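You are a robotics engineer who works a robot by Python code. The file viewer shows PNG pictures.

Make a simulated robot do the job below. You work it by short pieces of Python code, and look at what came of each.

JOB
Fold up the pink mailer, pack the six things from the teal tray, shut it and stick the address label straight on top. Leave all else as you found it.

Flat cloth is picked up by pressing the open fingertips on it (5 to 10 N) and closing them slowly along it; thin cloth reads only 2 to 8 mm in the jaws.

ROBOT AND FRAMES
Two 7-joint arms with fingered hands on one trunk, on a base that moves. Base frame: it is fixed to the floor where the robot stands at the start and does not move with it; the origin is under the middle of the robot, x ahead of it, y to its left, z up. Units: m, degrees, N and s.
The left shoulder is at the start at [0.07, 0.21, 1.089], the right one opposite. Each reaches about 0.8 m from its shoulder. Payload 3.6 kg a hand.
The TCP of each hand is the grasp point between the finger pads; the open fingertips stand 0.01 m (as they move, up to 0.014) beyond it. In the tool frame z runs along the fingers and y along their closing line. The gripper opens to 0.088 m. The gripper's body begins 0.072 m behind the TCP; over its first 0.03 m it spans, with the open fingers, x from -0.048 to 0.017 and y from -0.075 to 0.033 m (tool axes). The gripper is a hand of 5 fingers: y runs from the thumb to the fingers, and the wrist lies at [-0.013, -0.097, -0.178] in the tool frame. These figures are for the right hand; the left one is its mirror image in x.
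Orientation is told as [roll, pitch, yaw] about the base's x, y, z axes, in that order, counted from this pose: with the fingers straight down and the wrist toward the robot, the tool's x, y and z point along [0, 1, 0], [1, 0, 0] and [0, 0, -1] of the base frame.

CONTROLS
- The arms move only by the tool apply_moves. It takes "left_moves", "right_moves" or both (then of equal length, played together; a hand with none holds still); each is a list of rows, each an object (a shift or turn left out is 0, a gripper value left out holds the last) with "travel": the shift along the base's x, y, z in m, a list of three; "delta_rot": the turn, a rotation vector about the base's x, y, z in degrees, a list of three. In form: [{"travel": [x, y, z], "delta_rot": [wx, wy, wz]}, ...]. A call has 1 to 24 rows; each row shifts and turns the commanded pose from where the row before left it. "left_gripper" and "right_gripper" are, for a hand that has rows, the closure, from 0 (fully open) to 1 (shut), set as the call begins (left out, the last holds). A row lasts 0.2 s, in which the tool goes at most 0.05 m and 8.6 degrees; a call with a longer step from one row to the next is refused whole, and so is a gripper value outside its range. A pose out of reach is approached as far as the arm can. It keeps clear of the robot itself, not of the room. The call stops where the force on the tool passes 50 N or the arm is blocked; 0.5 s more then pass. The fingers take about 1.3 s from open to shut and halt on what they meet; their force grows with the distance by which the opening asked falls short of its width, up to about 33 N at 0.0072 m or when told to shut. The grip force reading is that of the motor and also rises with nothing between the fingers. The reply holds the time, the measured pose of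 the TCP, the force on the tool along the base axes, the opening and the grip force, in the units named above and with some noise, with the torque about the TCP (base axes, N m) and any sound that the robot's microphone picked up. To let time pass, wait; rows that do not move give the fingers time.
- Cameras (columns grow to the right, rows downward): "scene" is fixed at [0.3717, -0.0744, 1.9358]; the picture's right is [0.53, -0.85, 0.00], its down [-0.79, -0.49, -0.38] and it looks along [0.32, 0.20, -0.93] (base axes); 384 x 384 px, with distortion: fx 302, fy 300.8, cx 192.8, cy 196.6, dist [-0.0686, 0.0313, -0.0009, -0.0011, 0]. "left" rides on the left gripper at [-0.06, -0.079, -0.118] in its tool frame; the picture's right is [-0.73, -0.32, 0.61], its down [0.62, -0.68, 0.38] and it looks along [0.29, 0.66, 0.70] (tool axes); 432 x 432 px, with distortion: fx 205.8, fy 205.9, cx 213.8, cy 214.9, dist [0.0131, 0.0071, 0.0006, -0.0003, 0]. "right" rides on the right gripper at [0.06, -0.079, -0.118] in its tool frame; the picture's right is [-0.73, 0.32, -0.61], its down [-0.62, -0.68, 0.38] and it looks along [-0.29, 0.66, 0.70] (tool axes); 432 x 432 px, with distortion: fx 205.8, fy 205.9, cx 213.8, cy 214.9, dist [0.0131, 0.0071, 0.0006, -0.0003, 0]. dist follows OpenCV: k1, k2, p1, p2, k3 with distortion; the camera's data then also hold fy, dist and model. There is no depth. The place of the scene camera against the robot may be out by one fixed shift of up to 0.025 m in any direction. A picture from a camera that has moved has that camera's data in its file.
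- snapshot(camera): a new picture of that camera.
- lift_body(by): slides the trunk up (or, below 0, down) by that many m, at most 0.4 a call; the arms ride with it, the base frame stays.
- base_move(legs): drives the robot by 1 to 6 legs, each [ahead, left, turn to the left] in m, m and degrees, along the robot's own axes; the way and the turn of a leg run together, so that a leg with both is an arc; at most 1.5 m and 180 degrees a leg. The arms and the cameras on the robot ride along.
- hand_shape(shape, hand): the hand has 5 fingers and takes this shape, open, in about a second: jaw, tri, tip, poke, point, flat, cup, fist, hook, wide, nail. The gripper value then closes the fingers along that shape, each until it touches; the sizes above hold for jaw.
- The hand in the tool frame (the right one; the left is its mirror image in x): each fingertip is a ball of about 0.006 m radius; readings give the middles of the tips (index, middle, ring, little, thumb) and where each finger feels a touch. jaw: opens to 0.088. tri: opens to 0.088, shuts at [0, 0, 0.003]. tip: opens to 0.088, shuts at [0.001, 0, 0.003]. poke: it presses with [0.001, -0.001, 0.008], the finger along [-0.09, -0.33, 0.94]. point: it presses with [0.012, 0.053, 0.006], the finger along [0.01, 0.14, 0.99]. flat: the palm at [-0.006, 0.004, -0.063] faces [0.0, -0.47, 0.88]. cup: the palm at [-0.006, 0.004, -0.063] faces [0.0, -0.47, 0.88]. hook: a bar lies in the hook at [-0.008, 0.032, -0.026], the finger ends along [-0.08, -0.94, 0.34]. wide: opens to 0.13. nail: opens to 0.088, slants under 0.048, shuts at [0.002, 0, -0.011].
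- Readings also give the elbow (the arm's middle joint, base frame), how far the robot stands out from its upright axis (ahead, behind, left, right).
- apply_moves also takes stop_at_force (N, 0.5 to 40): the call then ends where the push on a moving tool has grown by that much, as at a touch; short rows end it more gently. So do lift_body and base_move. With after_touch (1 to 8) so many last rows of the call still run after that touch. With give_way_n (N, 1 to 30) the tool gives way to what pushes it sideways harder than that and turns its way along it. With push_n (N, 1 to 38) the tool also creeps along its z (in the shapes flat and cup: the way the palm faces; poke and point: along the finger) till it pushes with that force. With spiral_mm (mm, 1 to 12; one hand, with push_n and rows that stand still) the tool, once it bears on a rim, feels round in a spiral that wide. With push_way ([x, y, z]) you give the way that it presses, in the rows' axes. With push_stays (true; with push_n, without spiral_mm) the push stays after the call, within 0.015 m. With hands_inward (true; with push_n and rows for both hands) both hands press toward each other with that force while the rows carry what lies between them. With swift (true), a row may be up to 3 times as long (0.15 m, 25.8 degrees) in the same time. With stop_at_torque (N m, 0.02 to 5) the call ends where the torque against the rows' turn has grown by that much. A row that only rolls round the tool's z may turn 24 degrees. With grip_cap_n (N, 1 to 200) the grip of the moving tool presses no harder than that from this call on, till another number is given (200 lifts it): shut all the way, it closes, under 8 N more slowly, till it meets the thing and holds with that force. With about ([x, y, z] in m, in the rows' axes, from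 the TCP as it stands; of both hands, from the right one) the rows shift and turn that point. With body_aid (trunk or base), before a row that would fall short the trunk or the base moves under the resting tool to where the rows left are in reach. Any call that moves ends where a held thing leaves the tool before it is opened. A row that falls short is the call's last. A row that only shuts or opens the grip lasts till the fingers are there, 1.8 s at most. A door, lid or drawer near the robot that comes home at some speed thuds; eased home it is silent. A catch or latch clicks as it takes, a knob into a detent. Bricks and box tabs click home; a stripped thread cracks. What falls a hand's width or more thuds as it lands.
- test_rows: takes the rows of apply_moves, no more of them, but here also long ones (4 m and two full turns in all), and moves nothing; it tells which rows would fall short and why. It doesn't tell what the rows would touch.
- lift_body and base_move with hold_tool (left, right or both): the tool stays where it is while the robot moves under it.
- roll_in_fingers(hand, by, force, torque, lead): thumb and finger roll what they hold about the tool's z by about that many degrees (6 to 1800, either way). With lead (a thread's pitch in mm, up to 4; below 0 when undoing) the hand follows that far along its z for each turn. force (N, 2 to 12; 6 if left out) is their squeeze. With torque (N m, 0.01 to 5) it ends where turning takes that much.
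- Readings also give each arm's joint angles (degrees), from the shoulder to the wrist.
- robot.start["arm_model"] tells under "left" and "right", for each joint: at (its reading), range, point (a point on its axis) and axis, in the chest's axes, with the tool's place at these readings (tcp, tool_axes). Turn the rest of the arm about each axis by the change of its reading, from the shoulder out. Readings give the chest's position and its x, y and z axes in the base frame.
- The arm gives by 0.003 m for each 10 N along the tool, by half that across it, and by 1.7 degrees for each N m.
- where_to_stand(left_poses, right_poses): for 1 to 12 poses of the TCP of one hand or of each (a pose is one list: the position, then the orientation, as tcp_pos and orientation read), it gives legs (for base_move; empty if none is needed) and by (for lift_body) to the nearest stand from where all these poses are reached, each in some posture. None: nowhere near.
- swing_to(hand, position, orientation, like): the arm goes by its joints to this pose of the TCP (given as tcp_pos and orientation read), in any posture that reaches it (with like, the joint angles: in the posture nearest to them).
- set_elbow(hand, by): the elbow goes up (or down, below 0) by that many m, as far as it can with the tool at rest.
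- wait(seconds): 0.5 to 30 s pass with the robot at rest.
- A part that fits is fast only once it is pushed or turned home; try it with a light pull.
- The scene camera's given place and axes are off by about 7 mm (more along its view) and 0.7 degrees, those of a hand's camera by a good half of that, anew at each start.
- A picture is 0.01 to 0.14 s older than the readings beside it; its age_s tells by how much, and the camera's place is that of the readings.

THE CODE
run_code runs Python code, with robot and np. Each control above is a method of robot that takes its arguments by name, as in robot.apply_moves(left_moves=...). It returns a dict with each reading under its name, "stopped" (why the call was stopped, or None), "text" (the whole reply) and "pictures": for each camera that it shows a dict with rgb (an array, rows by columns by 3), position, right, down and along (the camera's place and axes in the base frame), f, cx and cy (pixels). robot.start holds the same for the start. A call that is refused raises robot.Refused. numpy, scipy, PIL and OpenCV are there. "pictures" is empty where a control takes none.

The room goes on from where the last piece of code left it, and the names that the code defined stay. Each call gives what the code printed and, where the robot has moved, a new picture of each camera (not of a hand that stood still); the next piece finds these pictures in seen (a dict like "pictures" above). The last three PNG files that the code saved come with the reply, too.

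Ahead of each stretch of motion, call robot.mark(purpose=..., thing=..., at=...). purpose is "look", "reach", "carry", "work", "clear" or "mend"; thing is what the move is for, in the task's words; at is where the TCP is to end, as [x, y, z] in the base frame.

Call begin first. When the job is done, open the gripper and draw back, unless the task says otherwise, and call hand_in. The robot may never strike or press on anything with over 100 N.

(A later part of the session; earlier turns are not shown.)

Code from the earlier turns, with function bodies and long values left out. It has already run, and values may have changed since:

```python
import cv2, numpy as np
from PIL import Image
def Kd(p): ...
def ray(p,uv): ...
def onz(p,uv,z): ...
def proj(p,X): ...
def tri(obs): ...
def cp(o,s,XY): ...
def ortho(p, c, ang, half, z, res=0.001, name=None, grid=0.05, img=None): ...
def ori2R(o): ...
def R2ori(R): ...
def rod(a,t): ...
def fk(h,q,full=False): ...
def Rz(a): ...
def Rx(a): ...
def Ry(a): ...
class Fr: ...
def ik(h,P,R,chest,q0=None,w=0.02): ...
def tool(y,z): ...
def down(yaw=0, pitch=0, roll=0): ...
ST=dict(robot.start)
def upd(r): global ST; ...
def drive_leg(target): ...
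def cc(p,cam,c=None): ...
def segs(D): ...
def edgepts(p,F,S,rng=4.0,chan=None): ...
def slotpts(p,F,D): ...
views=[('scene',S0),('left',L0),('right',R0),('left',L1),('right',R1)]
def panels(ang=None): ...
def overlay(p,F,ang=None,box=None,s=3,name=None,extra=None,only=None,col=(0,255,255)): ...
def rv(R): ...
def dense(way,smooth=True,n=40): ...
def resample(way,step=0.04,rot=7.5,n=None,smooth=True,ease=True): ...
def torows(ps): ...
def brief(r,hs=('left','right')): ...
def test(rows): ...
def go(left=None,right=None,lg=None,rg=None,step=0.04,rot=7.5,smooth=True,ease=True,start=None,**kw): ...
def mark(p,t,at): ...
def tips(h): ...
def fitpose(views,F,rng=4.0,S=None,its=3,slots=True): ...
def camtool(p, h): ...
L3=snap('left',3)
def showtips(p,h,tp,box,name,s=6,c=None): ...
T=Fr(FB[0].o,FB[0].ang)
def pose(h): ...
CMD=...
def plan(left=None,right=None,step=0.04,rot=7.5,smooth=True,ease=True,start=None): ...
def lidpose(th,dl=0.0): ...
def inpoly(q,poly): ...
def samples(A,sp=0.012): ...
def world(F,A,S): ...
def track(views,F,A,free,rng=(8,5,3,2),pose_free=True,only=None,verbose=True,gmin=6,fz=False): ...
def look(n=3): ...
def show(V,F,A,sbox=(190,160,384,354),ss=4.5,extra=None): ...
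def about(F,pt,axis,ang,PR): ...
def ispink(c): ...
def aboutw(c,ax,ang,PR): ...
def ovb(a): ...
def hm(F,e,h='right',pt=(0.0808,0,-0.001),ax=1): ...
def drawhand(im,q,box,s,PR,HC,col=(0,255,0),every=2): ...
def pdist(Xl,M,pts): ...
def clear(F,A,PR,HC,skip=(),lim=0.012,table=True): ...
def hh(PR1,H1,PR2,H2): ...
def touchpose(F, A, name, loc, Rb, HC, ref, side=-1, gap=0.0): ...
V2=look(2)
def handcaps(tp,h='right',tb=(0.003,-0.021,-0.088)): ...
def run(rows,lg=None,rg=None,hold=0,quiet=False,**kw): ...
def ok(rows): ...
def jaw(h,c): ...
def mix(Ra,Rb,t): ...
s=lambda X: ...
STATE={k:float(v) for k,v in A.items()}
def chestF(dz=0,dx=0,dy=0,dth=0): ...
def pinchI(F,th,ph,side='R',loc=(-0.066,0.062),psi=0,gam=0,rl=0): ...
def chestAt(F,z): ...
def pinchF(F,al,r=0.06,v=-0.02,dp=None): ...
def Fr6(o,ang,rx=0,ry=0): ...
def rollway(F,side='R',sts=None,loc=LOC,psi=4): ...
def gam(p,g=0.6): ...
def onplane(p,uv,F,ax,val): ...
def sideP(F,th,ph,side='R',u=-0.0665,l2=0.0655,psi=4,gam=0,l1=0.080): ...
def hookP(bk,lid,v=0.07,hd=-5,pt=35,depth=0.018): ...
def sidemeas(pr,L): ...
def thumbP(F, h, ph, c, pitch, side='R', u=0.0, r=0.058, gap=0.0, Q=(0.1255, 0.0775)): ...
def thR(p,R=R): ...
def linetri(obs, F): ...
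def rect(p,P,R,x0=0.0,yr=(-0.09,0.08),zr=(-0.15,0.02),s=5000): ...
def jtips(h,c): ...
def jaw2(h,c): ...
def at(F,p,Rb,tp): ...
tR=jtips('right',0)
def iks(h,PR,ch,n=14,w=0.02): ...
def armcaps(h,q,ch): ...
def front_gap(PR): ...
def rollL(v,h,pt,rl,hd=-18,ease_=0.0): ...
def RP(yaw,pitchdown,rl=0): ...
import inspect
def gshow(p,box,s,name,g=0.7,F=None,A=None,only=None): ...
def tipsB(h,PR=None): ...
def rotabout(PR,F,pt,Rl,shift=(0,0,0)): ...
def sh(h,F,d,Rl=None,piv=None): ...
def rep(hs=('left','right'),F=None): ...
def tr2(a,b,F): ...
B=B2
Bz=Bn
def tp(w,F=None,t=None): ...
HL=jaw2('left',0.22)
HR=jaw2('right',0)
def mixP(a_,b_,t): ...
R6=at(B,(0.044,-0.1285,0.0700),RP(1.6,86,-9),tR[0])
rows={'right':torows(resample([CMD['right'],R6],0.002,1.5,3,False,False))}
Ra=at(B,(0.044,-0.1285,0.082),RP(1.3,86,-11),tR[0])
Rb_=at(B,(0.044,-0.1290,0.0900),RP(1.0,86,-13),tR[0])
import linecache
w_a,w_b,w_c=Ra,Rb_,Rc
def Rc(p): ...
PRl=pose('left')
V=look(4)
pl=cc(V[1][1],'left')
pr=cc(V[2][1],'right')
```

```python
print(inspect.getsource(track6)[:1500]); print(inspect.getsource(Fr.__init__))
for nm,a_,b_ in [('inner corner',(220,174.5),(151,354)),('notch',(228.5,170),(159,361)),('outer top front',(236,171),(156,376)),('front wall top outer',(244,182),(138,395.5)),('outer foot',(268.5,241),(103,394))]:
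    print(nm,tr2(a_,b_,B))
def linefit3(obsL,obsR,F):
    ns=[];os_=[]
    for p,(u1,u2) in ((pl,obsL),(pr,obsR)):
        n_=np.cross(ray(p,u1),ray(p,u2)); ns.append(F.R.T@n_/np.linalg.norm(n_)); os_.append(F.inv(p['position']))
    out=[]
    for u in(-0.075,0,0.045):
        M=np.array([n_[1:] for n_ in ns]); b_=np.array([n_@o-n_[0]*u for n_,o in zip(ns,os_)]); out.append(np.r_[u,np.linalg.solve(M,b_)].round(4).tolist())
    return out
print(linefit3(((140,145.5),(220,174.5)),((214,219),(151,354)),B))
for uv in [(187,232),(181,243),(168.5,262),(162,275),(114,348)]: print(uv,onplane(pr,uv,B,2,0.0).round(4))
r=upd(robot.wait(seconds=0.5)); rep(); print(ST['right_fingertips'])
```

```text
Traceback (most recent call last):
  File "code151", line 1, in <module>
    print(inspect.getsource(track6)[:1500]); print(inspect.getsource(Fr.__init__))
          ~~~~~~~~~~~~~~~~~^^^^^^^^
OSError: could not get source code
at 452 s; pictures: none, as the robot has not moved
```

```python
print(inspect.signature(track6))
for nm,a_,b_ in [('inner corner',(220,174.5),(151,354)),('notch',(228.5,170),(159,361)),('outer top front',(236,171),(156,376)),('front wall top outer',(244,182),(138,395.5)),('outer foot',(268.5,241),(103,394))]:
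    print(nm,tr2(a_,b_,B))
def linefit3(obsL,obsR,F):
    ns=[];os_=[]
    for p,(u1,u2) in ((pl,obsL),(pr,obsR)):
        n_=np.cross(ray(p,u1),ray(p,u2)); ns.append(F.R.T@n_/np.linalg.norm(n_)); os_.append(F.inv(p['position']))
    out=[]
    for u in(-0.075,0,0.045):
        M=np.array([n_[1:] for n_ in ns]); b_=np.array([n_@o-n_[0]*u for n_,o in zip(ns,os_)]); out.append(np.r_[u,np.linalg.solve(M,b_)].round(4).tolist())
    return out
print(linefit3(((140,145.5),(220,174.5)),((214,219),(151,354)),B))
for uv in [(187,232),(181,243),(168.5,262),(162,275),(114,348)]: print(uv,onplane(pr,uv,B,2,0.0).round(4))
r=upd(robot.wait(seconds=0.5)); rep(); print(ST['right_fingertips'])
```

```text
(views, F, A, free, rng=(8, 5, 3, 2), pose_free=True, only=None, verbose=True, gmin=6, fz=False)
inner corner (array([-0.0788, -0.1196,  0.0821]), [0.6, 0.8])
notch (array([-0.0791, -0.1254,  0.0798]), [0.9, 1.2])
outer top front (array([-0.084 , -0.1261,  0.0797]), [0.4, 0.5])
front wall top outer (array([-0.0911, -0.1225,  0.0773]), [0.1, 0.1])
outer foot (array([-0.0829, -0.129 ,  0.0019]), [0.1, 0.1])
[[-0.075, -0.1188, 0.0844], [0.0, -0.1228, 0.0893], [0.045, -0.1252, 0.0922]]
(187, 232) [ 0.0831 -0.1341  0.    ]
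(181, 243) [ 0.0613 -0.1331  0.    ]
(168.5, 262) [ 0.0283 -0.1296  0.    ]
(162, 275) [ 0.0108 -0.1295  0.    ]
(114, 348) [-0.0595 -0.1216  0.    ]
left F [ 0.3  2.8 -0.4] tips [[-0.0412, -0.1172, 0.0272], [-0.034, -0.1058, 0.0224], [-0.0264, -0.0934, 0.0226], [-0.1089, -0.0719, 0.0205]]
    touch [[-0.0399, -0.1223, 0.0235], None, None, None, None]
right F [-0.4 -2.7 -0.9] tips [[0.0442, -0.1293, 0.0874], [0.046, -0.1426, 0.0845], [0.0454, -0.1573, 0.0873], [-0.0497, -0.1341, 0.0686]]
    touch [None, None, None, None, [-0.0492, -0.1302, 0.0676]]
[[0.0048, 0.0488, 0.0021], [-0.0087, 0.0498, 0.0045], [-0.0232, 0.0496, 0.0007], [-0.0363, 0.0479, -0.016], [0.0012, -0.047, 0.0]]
at 456 s; pictures: scene
```

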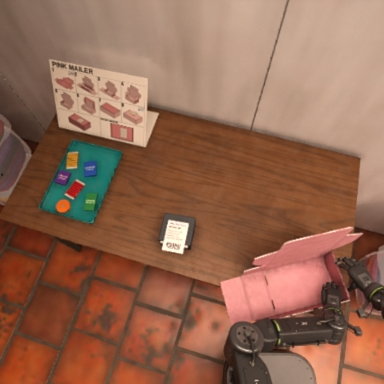

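```python
V=look(4); pl=cc(V[1][1],'left'); pr=cc(V[2][1],'right')
gshow(pr,(190,180,260,260),12,'b.png'); gshow(pl,(100,115,170,175),12,'a.png')
for uv in [(214,219),(199,255),(175,306),(151,354)]: print('inner',uv,onplane(pr,uv,B,2,0.081).round(4))
for uv in [(221,221),(207,256),(184,311),(159,369)]: print('outer',uv,onplane(pr,uv,B,2,0.078).round(4))
print(proj(pr,B.p(np.array([0.0442,-0.1293,0.0874]))),proj(pl,B.p(np.array([0.0442,-0.1293,0.0874]))))
```

```text
inner (214, 219) [ 0.03  -0.128  0.081]
inner (199, 255) [-0.0147 -0.1258  0.081 ]
inner (175, 306) [-0.0546 -0.1224  0.081 ]
inner (151, 354) [-0.0783 -0.1197  0.081 ]
outer (221, 221) [ 0.0385 -0.1367  0.078 ]
outer (207, 256) [-0.008  -0.1334  0.078 ]
outer (184, 311) [-0.0527 -0.1297  0.078 ]
outer (159, 369) [-0.0809 -0.1269  0.078 ]
[222.5181 206.8153] [126.3754 139.6479]
at 462 s; pictures: b.png, a.png
```

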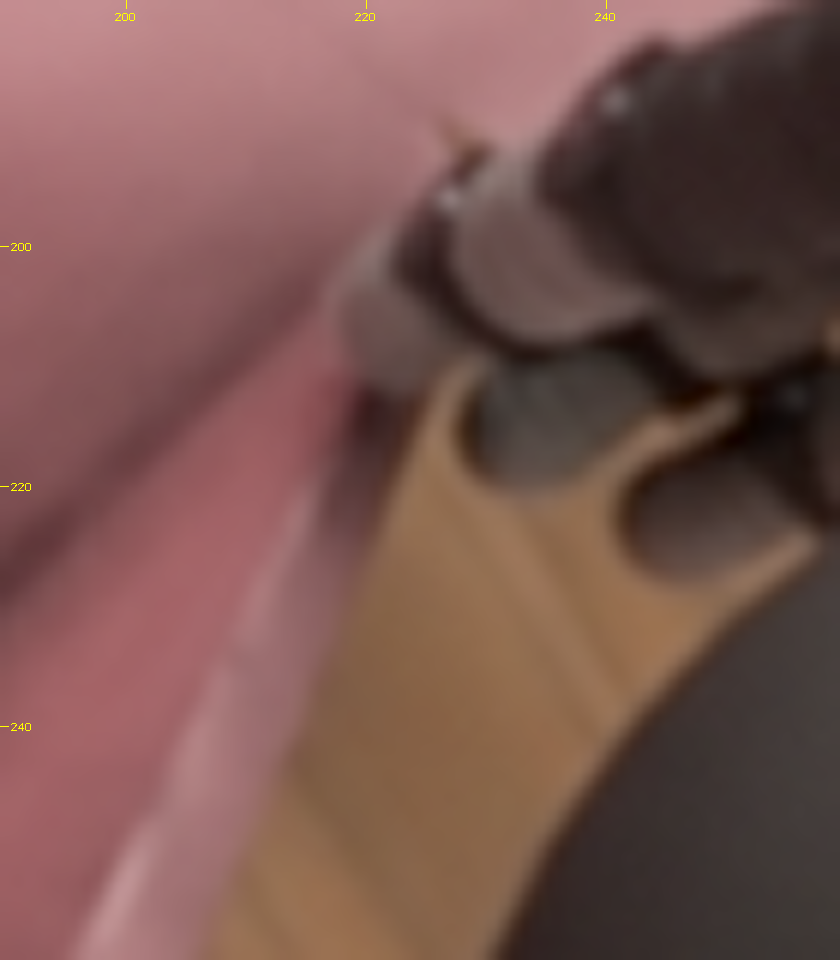

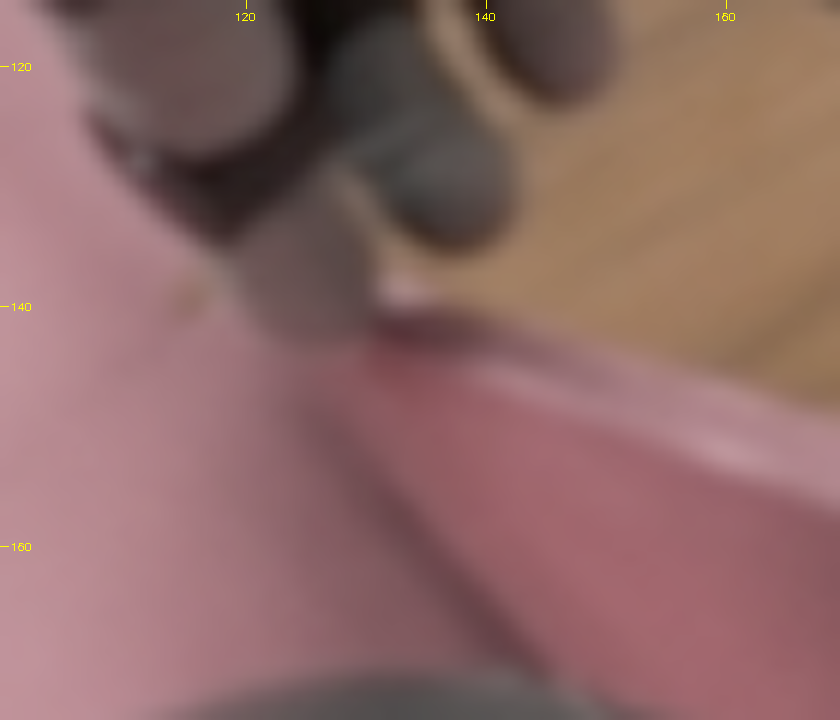

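```python
w0=at(B,(0.044,-0.1332,0.0900),RP(-1.3,86,-13),tR[0]); w1=at(B,(0.044,-0.1337,0.0810),RP(-1.5,86,-11),tR[0])
for w in (w0,w1): print(tp(w)[[0,1,4]].round(4).tolist())
r=run({'right':torows([CMD['right'],w0,mixP(w0,w1,.33),mixP(w0,w1,.66),w1])},hold=2)
rep(); print(ST['right_fingertips'],B.R.T@np.array(ST['right_moment']))
V=look(2); pl=cc(V[1][1],'left'); pr=cc(V[2][1],'right')
gshow(pl,(100,120,280,260),5,'a.png'); gshow(pr,(100,170,260,400),4.4,'b.png')
```

```text
[[0.044, -0.1332, 0.09], [0.0451, -0.1471, 0.0883], [-0.0527, -0.1361, 0.0684]]
[[0.044, -0.1337, 0.081], [0.045, -0.1476, 0.0793], [-0.0534, -0.1362, 0.0627]]
t 465.2 stopped: None
  right [0.7693, -0.4369, 0.8573] [3.7, -10.9, 49.4] F [0.9, -2.7, 5.7] M [0.08, -0.05, 0.25] open 0.0759 grip 0.1 q [85.3, 43.0, -125.4, 106.6, 7.9, -37.6, 101.1]
  | left_mean force: [-1.85, 1.96, -1.03]
  | left_touch: [[-0.0078, 0.0442, 0.0095], -, -, -, -]
  | right_mean force: [0.89, -1.68, 5.83]
  | right_touch: [[0.003, 0.0509, 0.003], -, -, -, [0.0045, -0.0462, -0.0002]]
  | right joints allow a turn about the tool's z of: [120.0, -330.0]
  err right [-1.2  0.7 -0.1] [-0.3 -0.2  0.9]
left F [ 1.3  2.3 -0.5] tips [[-0.0407, -0.1165, 0.0254], [-0.0335, -0.1052, 0.0206], [-0.0259, -0.0928, 0.0207], [-0.1083, -0.0713, 0.0189]]
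    touch [[-0.0391, -0.1224, 0.0201], None, None, None, None]
right F [-1.5 -2.4  5.7] tips [[0.0471, -0.1309, 0.0828], [0.0461, -0.1455, 0.0785], [0.0453, -0.1602, 0.0813], [-0.0497, -0.1353, 0.0645]]
    touch [[0.0469, -0.1339, 0.0809], None, None, None, [-0.049, -0.132, 0.065]]
[[0.0062, 0.0515, 0.0014], [-0.0087, 0.0498, 0.0045], [-0.0232, 0.0496, 0.0007], [-0.0363, 0.0479, -0.016], [0.0012, -0.047, 0.0]] [ 0.0129 -0.0935  0.25  ]
at 470 s; pictures: scene, right, a.png, b.png
```

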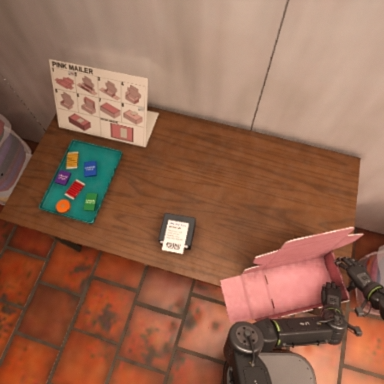

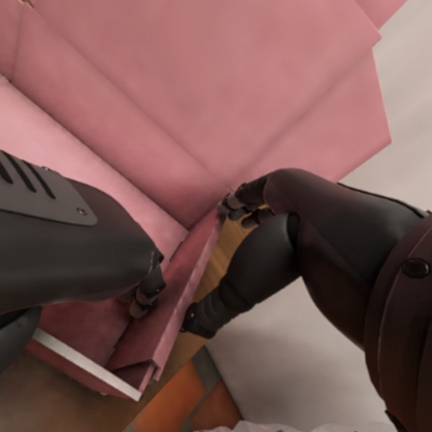

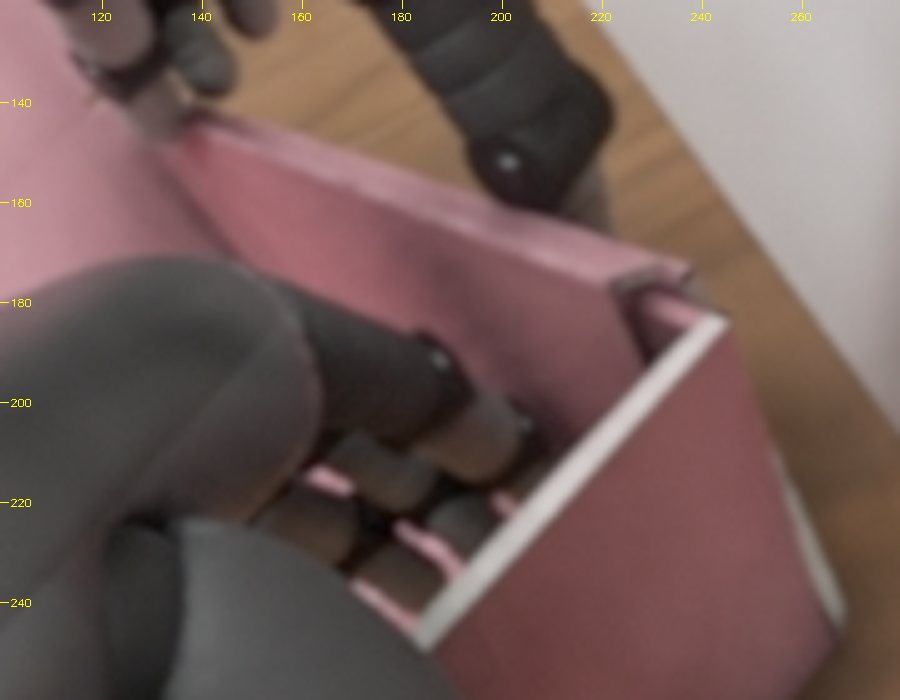

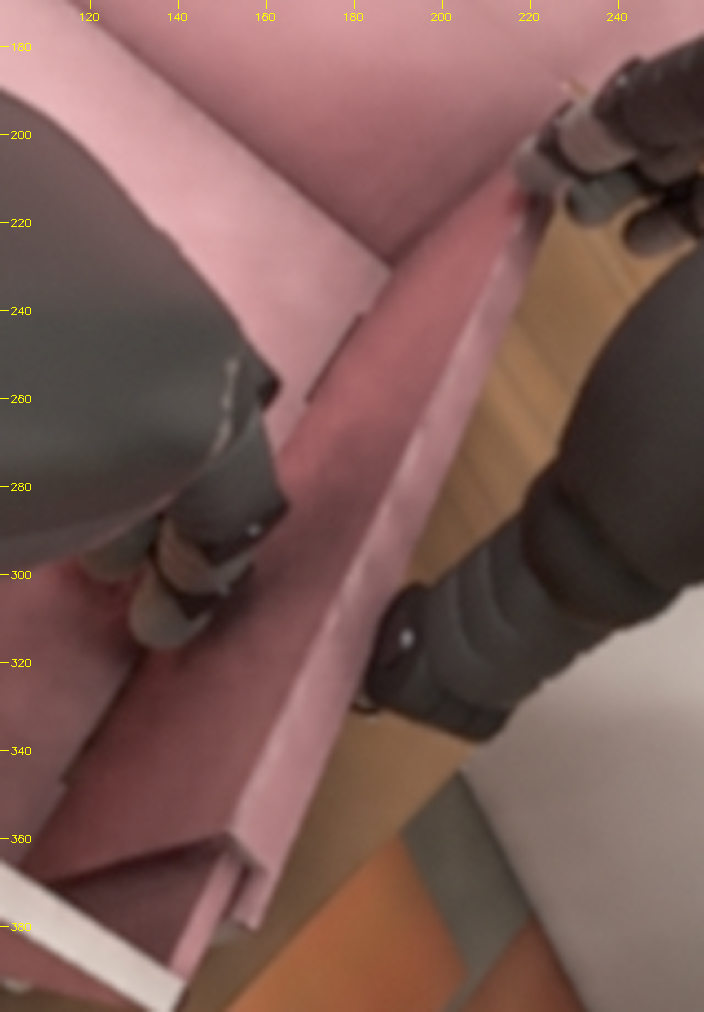

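```python
r=robot.snapshot(camera='scene'); print({k:v for k,v in r.items() if k!='pictures'})
L3_=sh('left',B,(0,0.008,0))
mark('work','right inner wall: check that the tabs hold',L3_[0])
r=run({'left':torows(resample([CMD['left'],L3_],0.002,1,4,False,False))},hold=2)
rep()
V=look(3); pl=cc(V[1][1],'left'); pr=cc(V[2][1],'right')
gshow(pl,(100,120,280,260),5,'a.png'); gshow(pr,(90,170,260,410),4.2,'b.png')
```

```text
{'stopped': None, 'text': 'taken', 'taken': ''}
t 474.2 stopped: None
  left [0.6864, -0.4544, 0.8091] [-16.4, -4.0, 19.5] F [0.1, 0.2, -0.1] M [-0.02, -0.03, 0.02] open 0.067 grip 0.0 q [54.3, 14.8, -97.4, 95.1, 11.0, -58.1, 96.2]
  | left_mean force: [-0.69, 0.37, 0.57]
  | left_touch: [[-0.0081, 0.0449, 0.0085], -, -, -, -]
  | right_mean force: [1.54, 0.17, 7.6]
  | right_touch: [[0.0021, 0.0495, 0.0069], -, -, -, [0.0048, -0.0464, -0.0009]]
  | left joints allow a turn about the tool's z of: [160.0, -30.0]
  err left [0.1 1.6 1.2] [0.5 0.1 0.5]
left F [ 0.2  0.1 -0.1] tips [[-0.0387, -0.1095, 0.0246], [-0.0323, -0.0981, 0.0212], [-0.0247, -0.0857, 0.0213], [-0.1071, -0.064, 0.0194]]
    touch [[-0.0374, -0.1156, 0.0218], None, None, None, None]
right F [ 2.2 -1.   7. ] tips [[0.0435, -0.1321, 0.0813], [0.0475, -0.1476, 0.0821], [0.0459, -0.1606, 0.0828], [-0.0498, -0.136, 0.0655]]
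    touch [[0.047, -0.135, 0.0782], None, None, None, [-0.0486, -0.1318, 0.0672]]
at 480 s; pictures: scene, left, a.png, b.png
```

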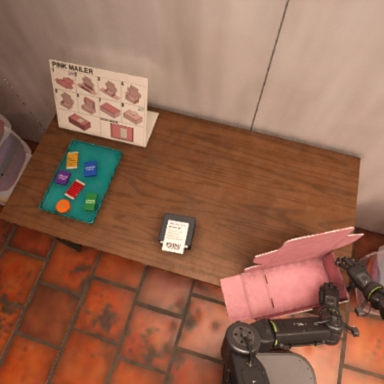

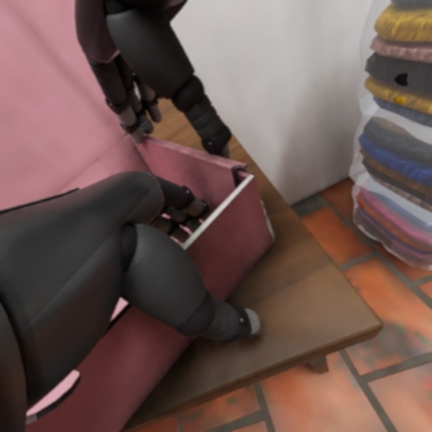

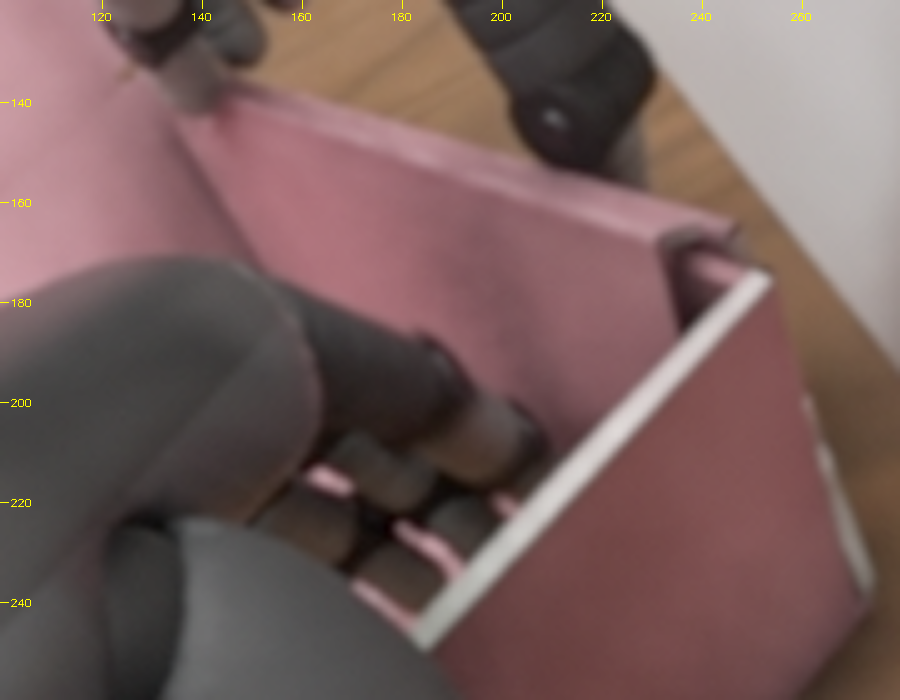

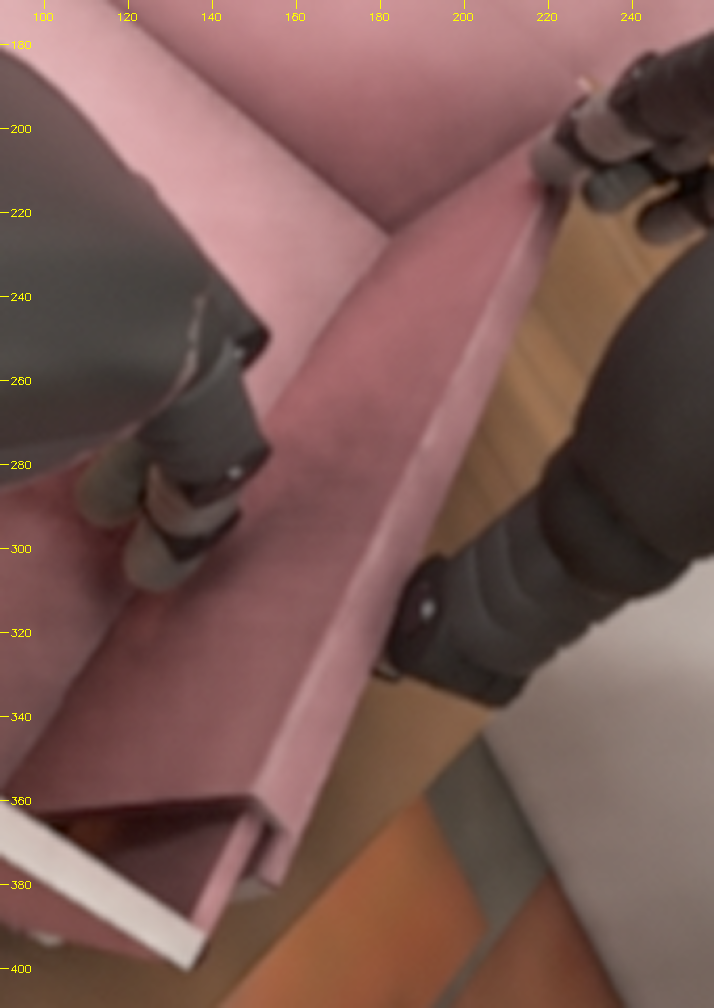

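```python
found=[]
def scan(o,name,d=0):
    if isinstance(o,dict):
        if 'rgb' in o and 'position' in o: found.append((name,o)); return
        if d<3:
            for k,v in o.items(): scan(v,f'{name}[{k!r}]',d+1)
    elif isinstance(o,(list,tuple)) and d<3 and len(o)<12:
        for i,v in enumerate(o): scan(v,f'{name}[{i}]',d+1)
for k,v in list(globals().items()):
    if not k.startswith('_') and k not in('found','LOG'): scan(v,k)
ids=set(); pics=[]
for nm,p in found:
    key=p['rgb'].tobytes()[:3000]
    if key in ids: continue
    ids.add(key); pics.append((nm,p))
print(len(pics))
th=[]
for nm,p in pics:
    if p['rgb'].shape[0]==432:
        im=cv2.resize(p['rgb'],(216,216)).copy(); cv2.putText(im,nm[:24],(3,12),0,0.45,(255,255,0),1); th.append(im)
while len(th)%6: th.append(np.zeros((216,216,3),np.uint8))
Image.fromarray(np.vstack([np.hstack(th[i:i+6]) for i in range(0,len(th),6)])).save('a.png')
```

```text
29
at 480 s; pictures: a.png
```

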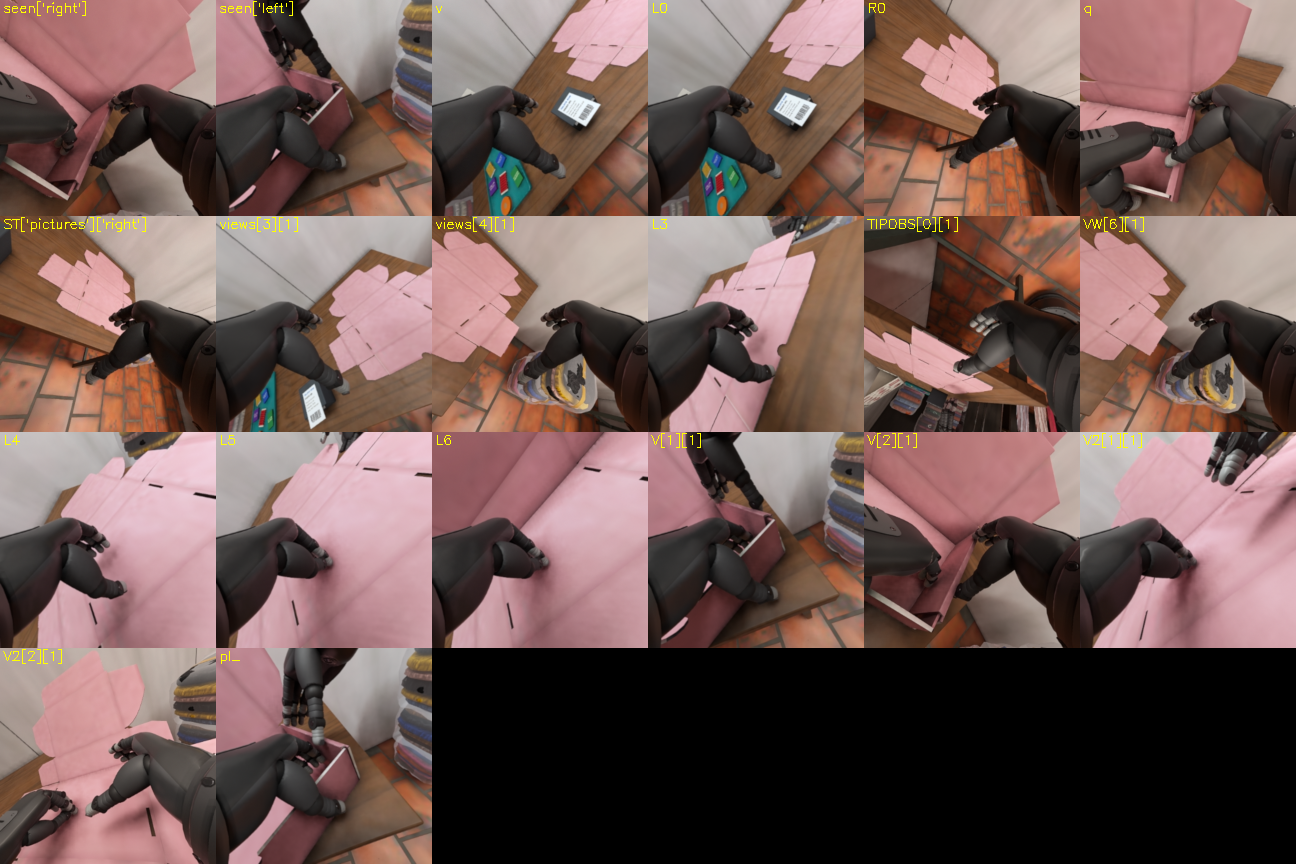

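```python
def orth2(p,c0,ang,half=(0.05,0.03),res=0.0001,z=None):
    z=T.o[2] if z is None else z
    Fo=Fr([c0[0],c0[1],z],ang); uu=np.arange(half[0],-half[0],-res); vv=np.arange(half[1],-half[1],-res)
    U,Vv=np.meshgrid(uu,vv,indexing='ij'); X=Fo.p(np.c_[U.ravel(),Vv.ravel(),np.zeros(U.size)]); uv=proj(p,X).astype(np.float32)
    return cv2.remap(p['rgb'],uv[:,0].reshape(U.shape),uv[:,1].reshape(U.shape),cv2.INTER_CUBIC)
p=cc(V2[2][1],'right'); a1=onplane(p,(296,322),T,2,0); a2=onplane(p,(305,374),T,2,0); print(a1,a2)
ang=T.ang+np.degrees(np.arctan2(*(a1-a2)[[1,0]])); c0=T.p((a1+a2)/2)
im=orth2(p,c0,ang,(0.03,0.025)); 
prof=im[250:350].mean(0)[:,0]
print('slot profile (mm from centre, +left):',[(round(25-i*0.1,1),int(prof[i])) for i in range(190,380,5)])
p2=cc(views[4][1],'right'); c2=T.p(onplane(p2,(140,245),T,2,0)); im2=orth2(p2,c2,ang,(0.12,0.1),0.0004)
p3=cc(L3,'left'); c3=T.p(onplane(p3,(250,60),T,2,0)); im3=orth2(p3,c3,ang,(0.12,0.1),0.0004)
Image.fromarray(np.hstack([im,im2,im3])).save('a.png')
```

```text
[-0.2142 -0.1048  0.    ] [-0.2406 -0.0893  0.    ]
slot profile (mm from centre, +left): [(6.0, 146), (5.5, 147), (5.0, 147), (4.5, 148), (4.0, 149), (3.5, 148), (3.0, 143), (2.5, 124), (2.0, 90), (1.5, 59), (1.0, 46), (0.5, 45), (0.0, 45), (-0.5, 45), (-1.0, 46), (-1.5, 51), (-2.0, 72), (-2.5, 109), (-3.0, 142), (-3.5, 158), (-4.0, 162), (-4.5, 162), (-5.0, 161), (-5.5, 162), (-6.0, 163), (-6.5, 161), (-7.0, 161), (-7.5, 164), (-8.0, 169), (-8.5, 173), (-9.0, 176), (-9.5, 178), (-10.0, 180), (-10.5, 182), (-11.0, 184), (-11.5, 186), (-12.0, 188), (-12.5, 190)]
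at 480 s; pictures: a.png
```

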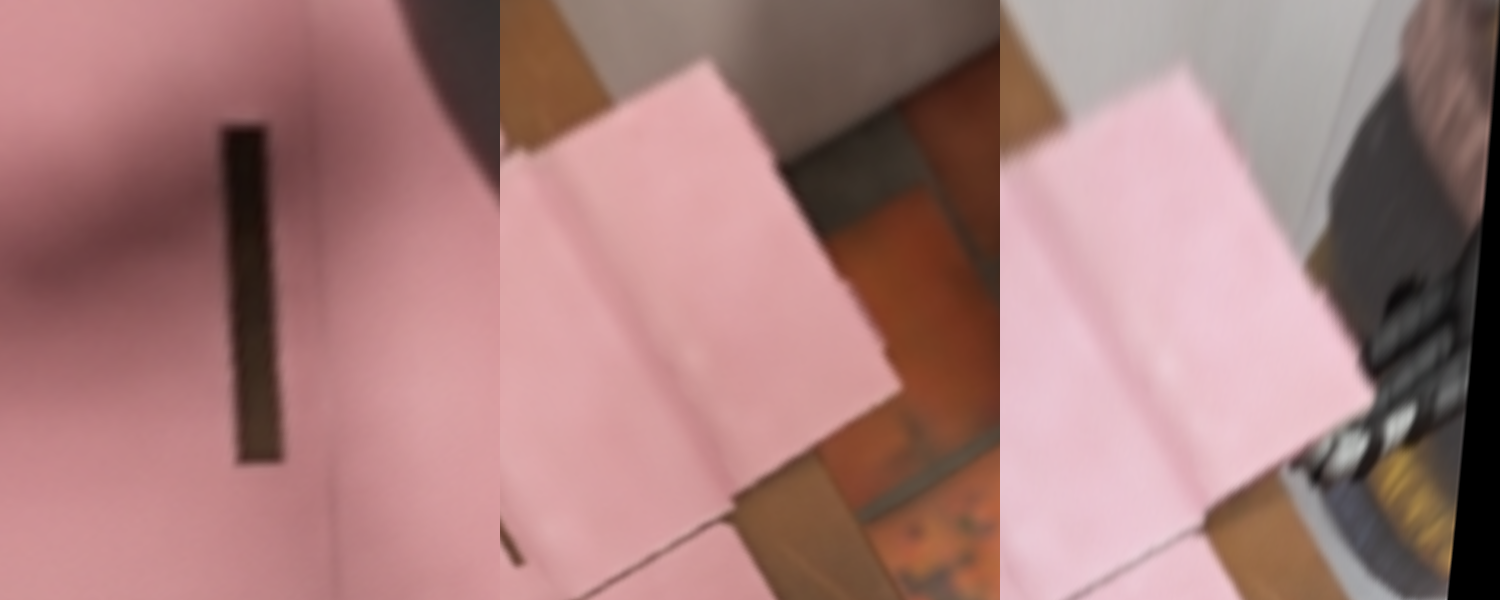

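```python
w0=at(B,(0.044,-0.1340,0.0900),RP(-1.8,86,-13),tR[0]); w1=at(B,(0.044,-0.1385,0.0910),RP(-4.2,86,-13),tR[0]); w2=at(B,(0.044,-0.1388,0.0800),RP(-4.2,86,-10),tR[0])
for w in (w0,w1,w2): print(tp(w)[[0,1,4]].round(4).tolist())
mark('work','right inner wall: press its top down',w2[0])
r=run({'right':torows([CMD['right'],mixP(CMD['right'],w0,.5),w0,w1,w1,mixP(w1,w2,.33),mixP(w1,w2,.66),w2])},hold=2)
rep(); print(ST['right_fingertips'],B.R.T@np.array(ST['right_moment']))
V=look(2); pl=cc(V[1][1],'left'); pr=cc(V[2][1],'right')
gshow(pl,(100,110,290,260),5,'a.png'); gshow(pr,(90,170,260,410),4.2,'b.png')
```

```text
[[0.044, -0.134, 0.09], [0.045, -0.1479, 0.0883], [-0.0527, -0.136, 0.0684]]
[[0.044, -0.1385, 0.091], [0.0444, -0.1525, 0.0893], [-0.0527, -0.1365, 0.0694]]
[[0.044, -0.1388, 0.08], [0.0443, -0.1528, 0.0782], [-0.0537, -0.1367, 0.0634]]
t 482.7 stopped: None
  right [0.7713, -0.4384, 0.8596] [3.7, -10.2, 46.9] F [-1.6, -1.7, 8.5] M [0.22, -0.22, 0.1] open 0.074 grip 0.0 q [85.2, 43.0, -124.5, 106.9, 10.4, -39.9, 100.7]
  | left_mean force: [-0.68, 0.85, 0.07]
  | left_touch: [[-0.0081, 0.0434, 0.009], -, -, -, -]
  | right_mean force: [-2.63, -2.7, 10.48]
  | right_touch: [[0.0026, 0.0422, 0.0051], [-0.008, 0.0525, 0.0093], -, -, [0.007, -0.0465, 0.0009]]
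  | right joints allow a turn about the tool's z of: [120.0, -340.0]
  err right [-1.3  1.2  2.8] [-0.2 -0.4  1. ]
left F [0.1 0.6 0.9] tips [[-0.0412, -0.1087, 0.0249], [-0.0327, -0.0979, 0.0216], [-0.0251, -0.0855, 0.0217], [-0.1074, -0.0639, 0.0197]]
    touch [[-0.0391, -0.1148, 0.0216], None, None, None, None]
right F [-2.3  0.1  8.5] tips [[0.0372, -0.1352, 0.08], [0.0454, -0.1516, 0.0821], [0.0432, -0.1645, 0.0828], [-0.0506, -0.1344, 0.068]]
    touch [[0.0379, -0.1381, 0.0788], [0.0483, -0.149, 0.0758], None, None, [-0.0498, -0.129, 0.0675]]
[[0.0055, 0.0415, 0.0039], [-0.0103, 0.0509, 0.0025], [-0.0232, 0.0496, 0.0007], [-0.0363, 0.0479, -0.016], [0.0016, -0.0469, 0.0]] [-0.0279 -0.3099  0.1   ]
at 488 s; pictures: scene, right, a.png, b.png
```

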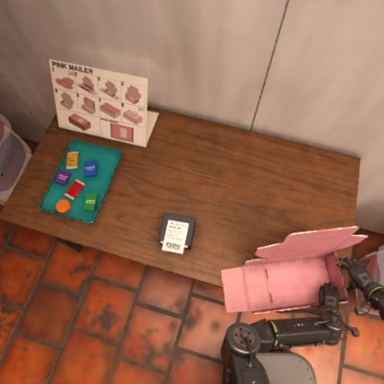

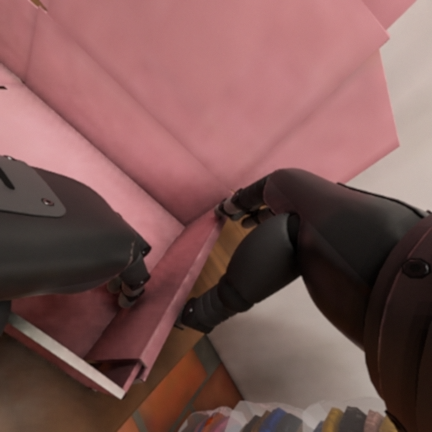

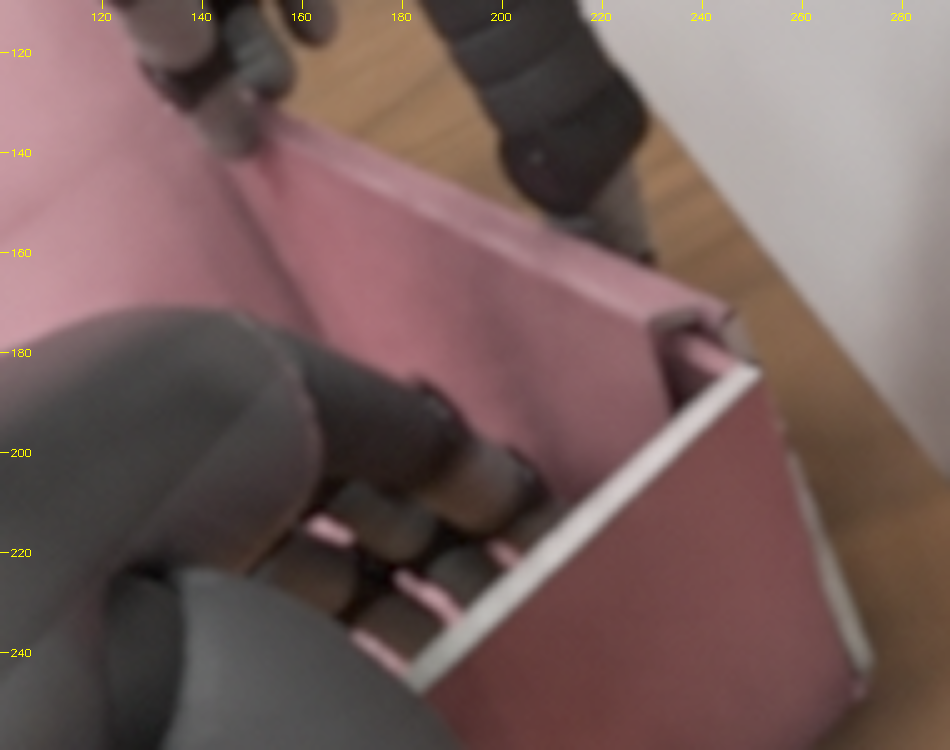

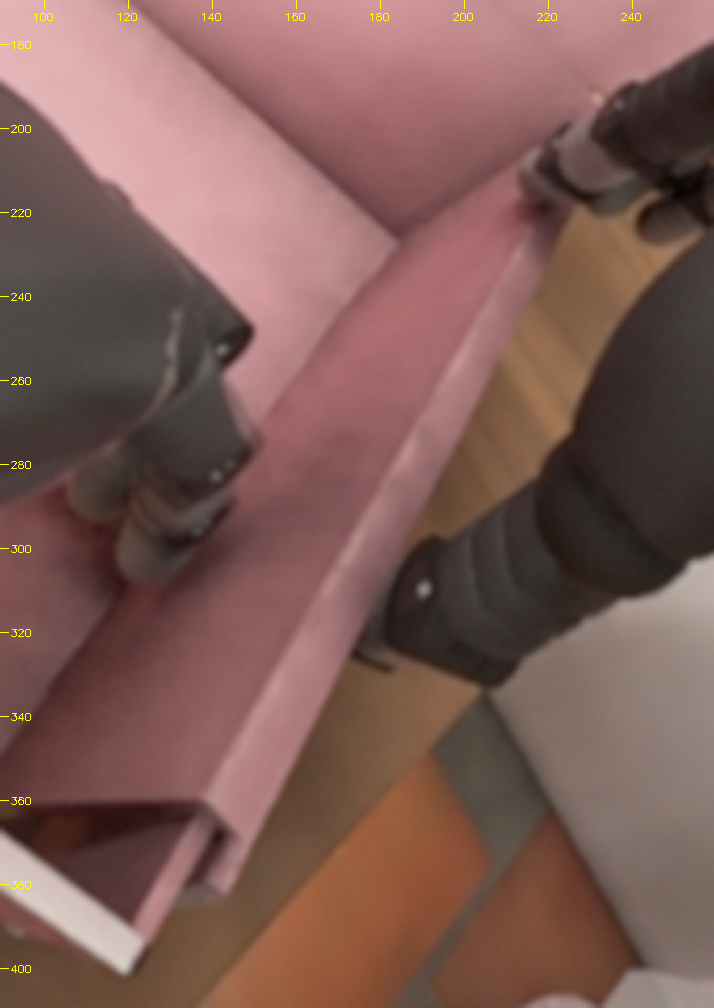

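```python
w0=at(B,(0.044,-0.1385,0.0880),RP(-2.0,86,-10),tR[0]); w1=at(B,(0.042,-0.1390,0.0960),RP(-1,80,-10),tR[0]); w2=at(B,(0.032,-0.1420,0.1000),RP(-4.0,65,-9),tR[0])
for w in (w0,w1,w2): print(tp(w)[[0,1,4]].round(4).tolist())
L4_=sh('left',B,(0,0.010,0.002))
mark('mend','right inner wall: reseat the hand on its top',w2[0])
rows={'right':torows([CMD['right'],CMD['right'],CMD['right'],w0,w1,mixP(w1,w2,.33),mixP(w1,w2,.66),w2]),'left':torows([CMD['left'],mixP(CMD['left'],L4_,.5)]+[L4_]*6)}
r=run(ok(rows),hold=1)
rep(); print(ST['right_fingertips'])
V=look(4); pl=cc(V[1][1],'left'); pr=cc(V[2][1],'right')
Bn,An=track(V,Fr([Bz.o[0],Bz.o[1],Bz.o[2]],Bz.ang-9),{**STATE,'front':80,'back':82},['back','front','lid'],only=['bottom','back','front','lid','dL','dR','tuck','sL','iL','eBL','eFL'],rng=(12,8,5,3,2))
show(V,Bn,An,sbox=(170,150,384,364),ss=4)
```

```text
[[0.044, -0.1385, 0.088], [0.0448, -0.1524, 0.0862], [-0.0537, -0.1401, 0.0714]]
[[0.042, -0.139, 0.096], [0.0433, -0.1526, 0.0928], [-0.0556, -0.1424, 0.0789]]
[[0.032, -0.142, 0.1], [0.0332, -0.1544, 0.0934], [-0.0657, -0.1401, 0.0833]]
TEST 7 rows: every row is in reach
left fingertips at the last pose, as now bent (base frame): [[0.718, -0.44, 0.813], [0.714, -0.427, 0.808], [0.71, -0.413, 0.808], [0.703, -0.398, 0.816], [0.64, -0.461, 0.807]]
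right fingertips at the last pose, as now bent (base frame): [[0.8, -0.411, 0.881], [0.805, -0.416, 0.876], [0.816, -0.427, 0.872], [0.827, -0.442, 0.88], [0.733, -0.482, 0.866]]
t 491.1 stopped: None
  right [0.7667, -0.4488, 0.874] [24.9, -8.7, 46.8] F [0.9, -0.3, 0.4] M [-0.04, 0.02, 0.02] open 0.0872 grip 0.1 q [80.5, 52.8, -118.1, 103.1, 12.2, -13.8, 103.1]
  left [0.6783, -0.4486, 0.8111] [-16.3, -4.0, 19.5] F [-0.2, -0.1, -0.6] M [0.04, -0.06, 0.0] open 0.0675 grip 0.0 q [55.0, 16.4, -98.4, 97.1, 10.7, -58.2, 97.2]
  | left_touch: [[-0.0077, 0.0435, 0.0094], -, -, -, -]
  | right_touch: [-, -, -, -, [0.0023, -0.0498, 0.005]]
  | left joints allow a turn about the tool's z of: [180.0, -30.0]
  | right joints allow a turn about the tool's z of: [180.0, -110.0]
  err right [-0.8  1.6 -3.1] [-0.2 -0.   0.7]
  err left [-0.3  2.3  1.3] [0.6 0.1 0.6]
left F [-0.2  0.1 -0.6] tips [[-0.0392, -0.098, 0.027], [-0.0319, -0.0873, 0.0235], [-0.0243, -0.0749, 0.0236], [-0.1067, -0.0534, 0.0216]]
    touch [[-0.038, -0.1041, 0.023], None, None, None, None]
right F [ 0.3 -0.9  0.4] tips [[0.0305, -0.1389, 0.0957], [0.0344, -0.1523, 0.0895], [0.0335, -0.166, 0.0864], [-0.0657, -0.1391, 0.0804]]
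    touch [None, None, None, None, [-0.0642, -0.1354, 0.0778]]
[[0.0053, 0.0466, 0.003], [-0.0095, 0.0502, 0.0036], [-0.0232, 0.0496, 0.0007], [-0.0363, 0.0479, -0.016], [0.0, -0.0506, 0.0008]]
track [-0.1538 -0.0716] 23.8 {'back': 95.9, 'front': 80.3, 'lid': -17.0} med 0.35 [143, 13, 58]
at 491 s; pictures: scene, right, left, a.png, b.png, c.png
```

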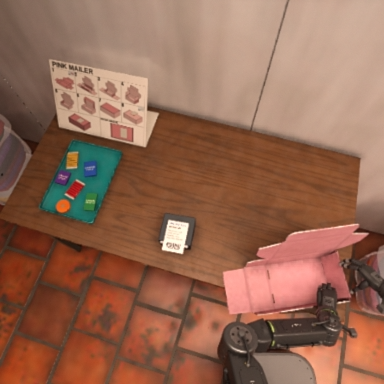

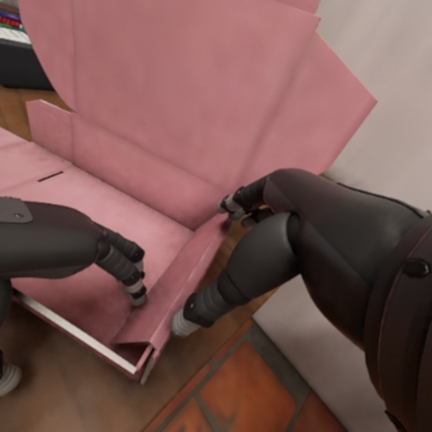

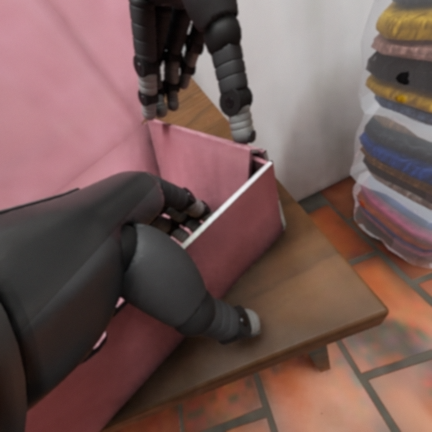

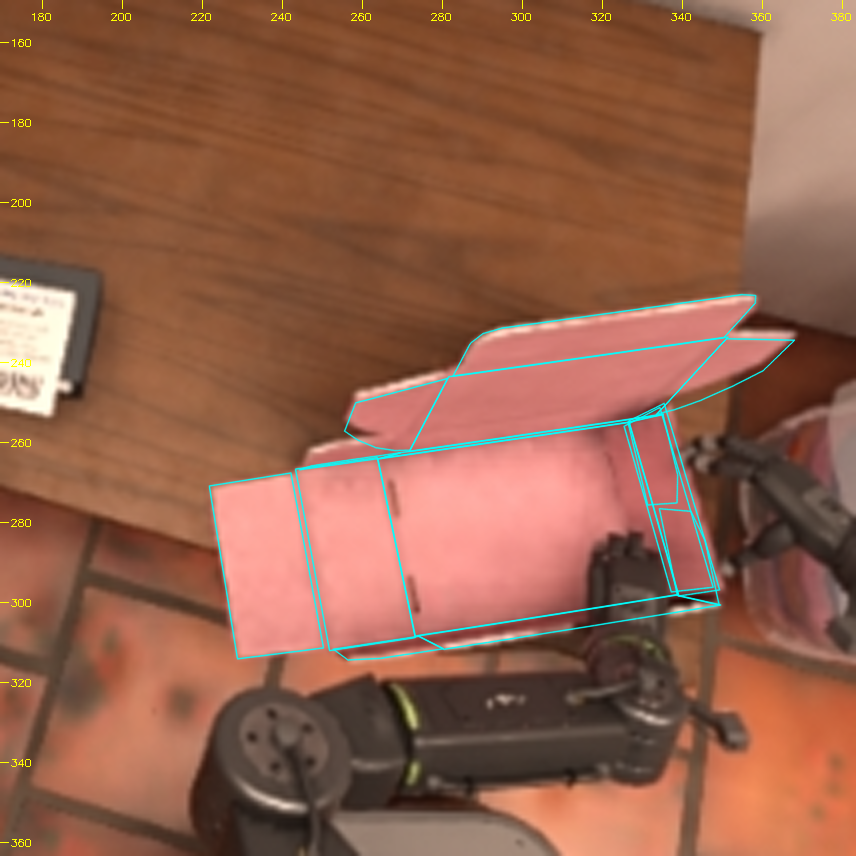

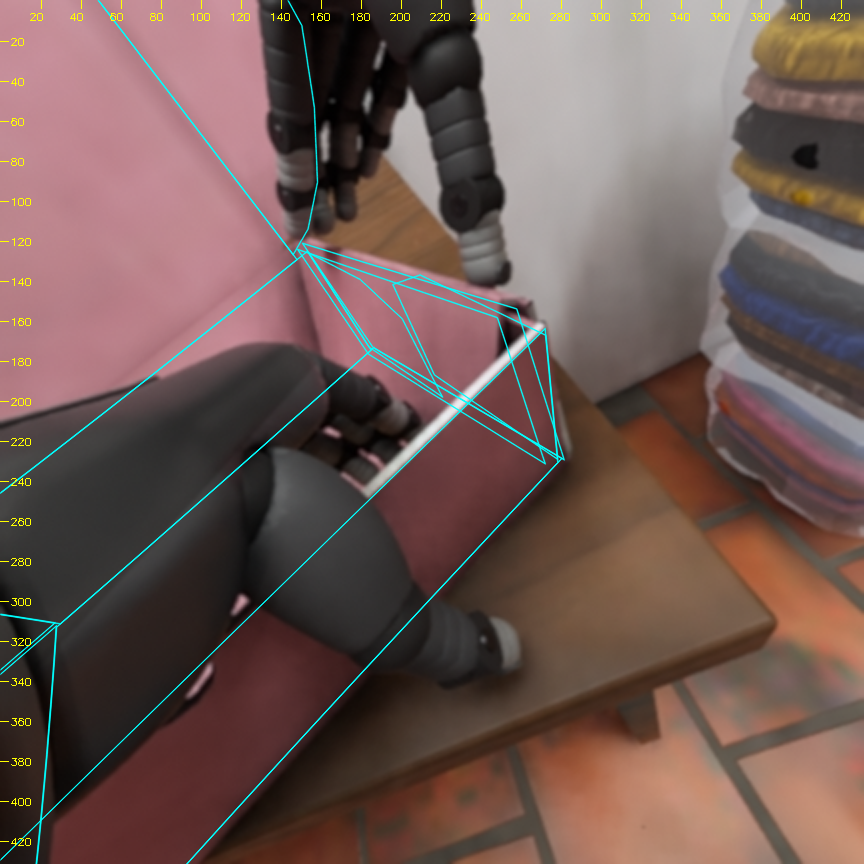

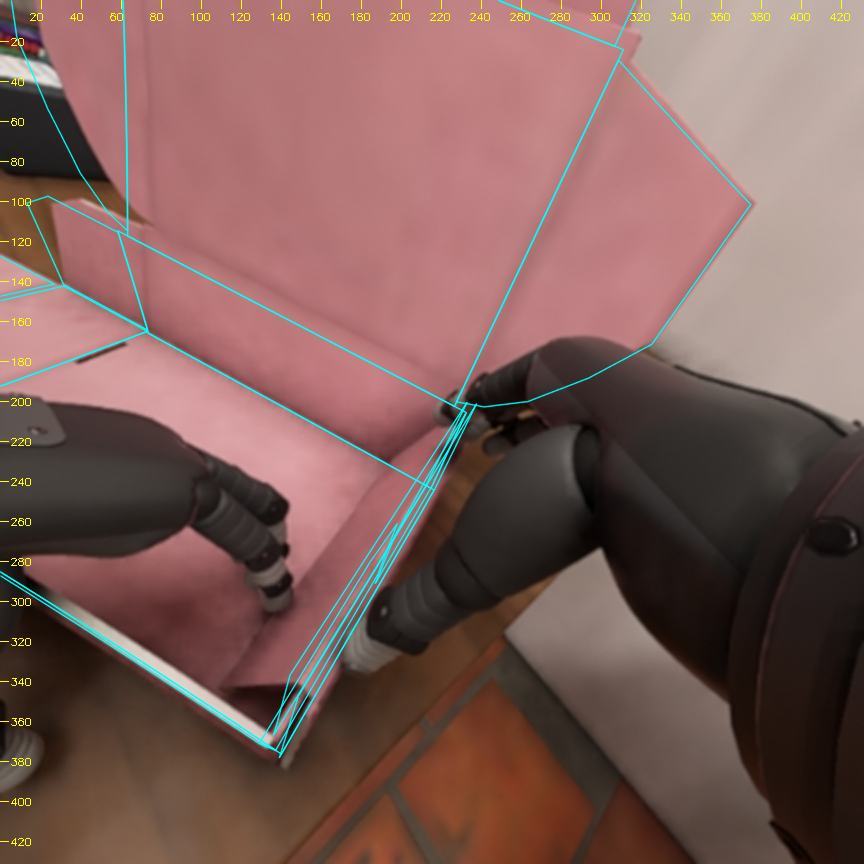

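```python
Bn,An=track(V,Bn,{**STATE,'front':80,'back':80,'lid':0,'iR':158,'sR':88},['back','front','sR','iR'],only=['bottom','back','front','lid','dL','dR','tuck','sL','iL','eBL','eFL','sR','iR'])
B=Fr([Bn.o[0],Bn.o[1],B.o[2]],Bn.ang); Bz=Bn; STATE.update(An)
V=look(6); pl=cc(V[1][1],'left'); pr=cc(V[2][1],'right')
gshow(pl,(130,100,300,250),5.5,'a.png'); gshow(pr,(90,180,260,400),4.5,'b.png')
rep()
```

```text
track [-0.1534 -0.0719] 23.7 {'back': 83.3, 'front': 80.2, 'sR': 86.9, 'iR': 156.7} med 0.34 [176, 29, 118]
left F [-0.2  0.1 -0.6] tips [[-0.0452, -0.0879, 0.027], [-0.0399, -0.0761, 0.0235], [-0.0347, -0.0626, 0.0236], [-0.1196, -0.056, 0.0216]]
    touch [[-0.043, -0.0937, 0.023], None, None, None, None]
right F [ 0.5 -0.8  0.4] tips [[0.0306, -0.1158, 0.0957], [0.0368, -0.1283, 0.0895], [0.0383, -0.1419, 0.0864], [-0.064, -0.1331, 0.0804]]
    touch [None, None, None, None, [-0.0632, -0.1291, 0.0778]]
at 491 s; pictures: a.png, b.png
```

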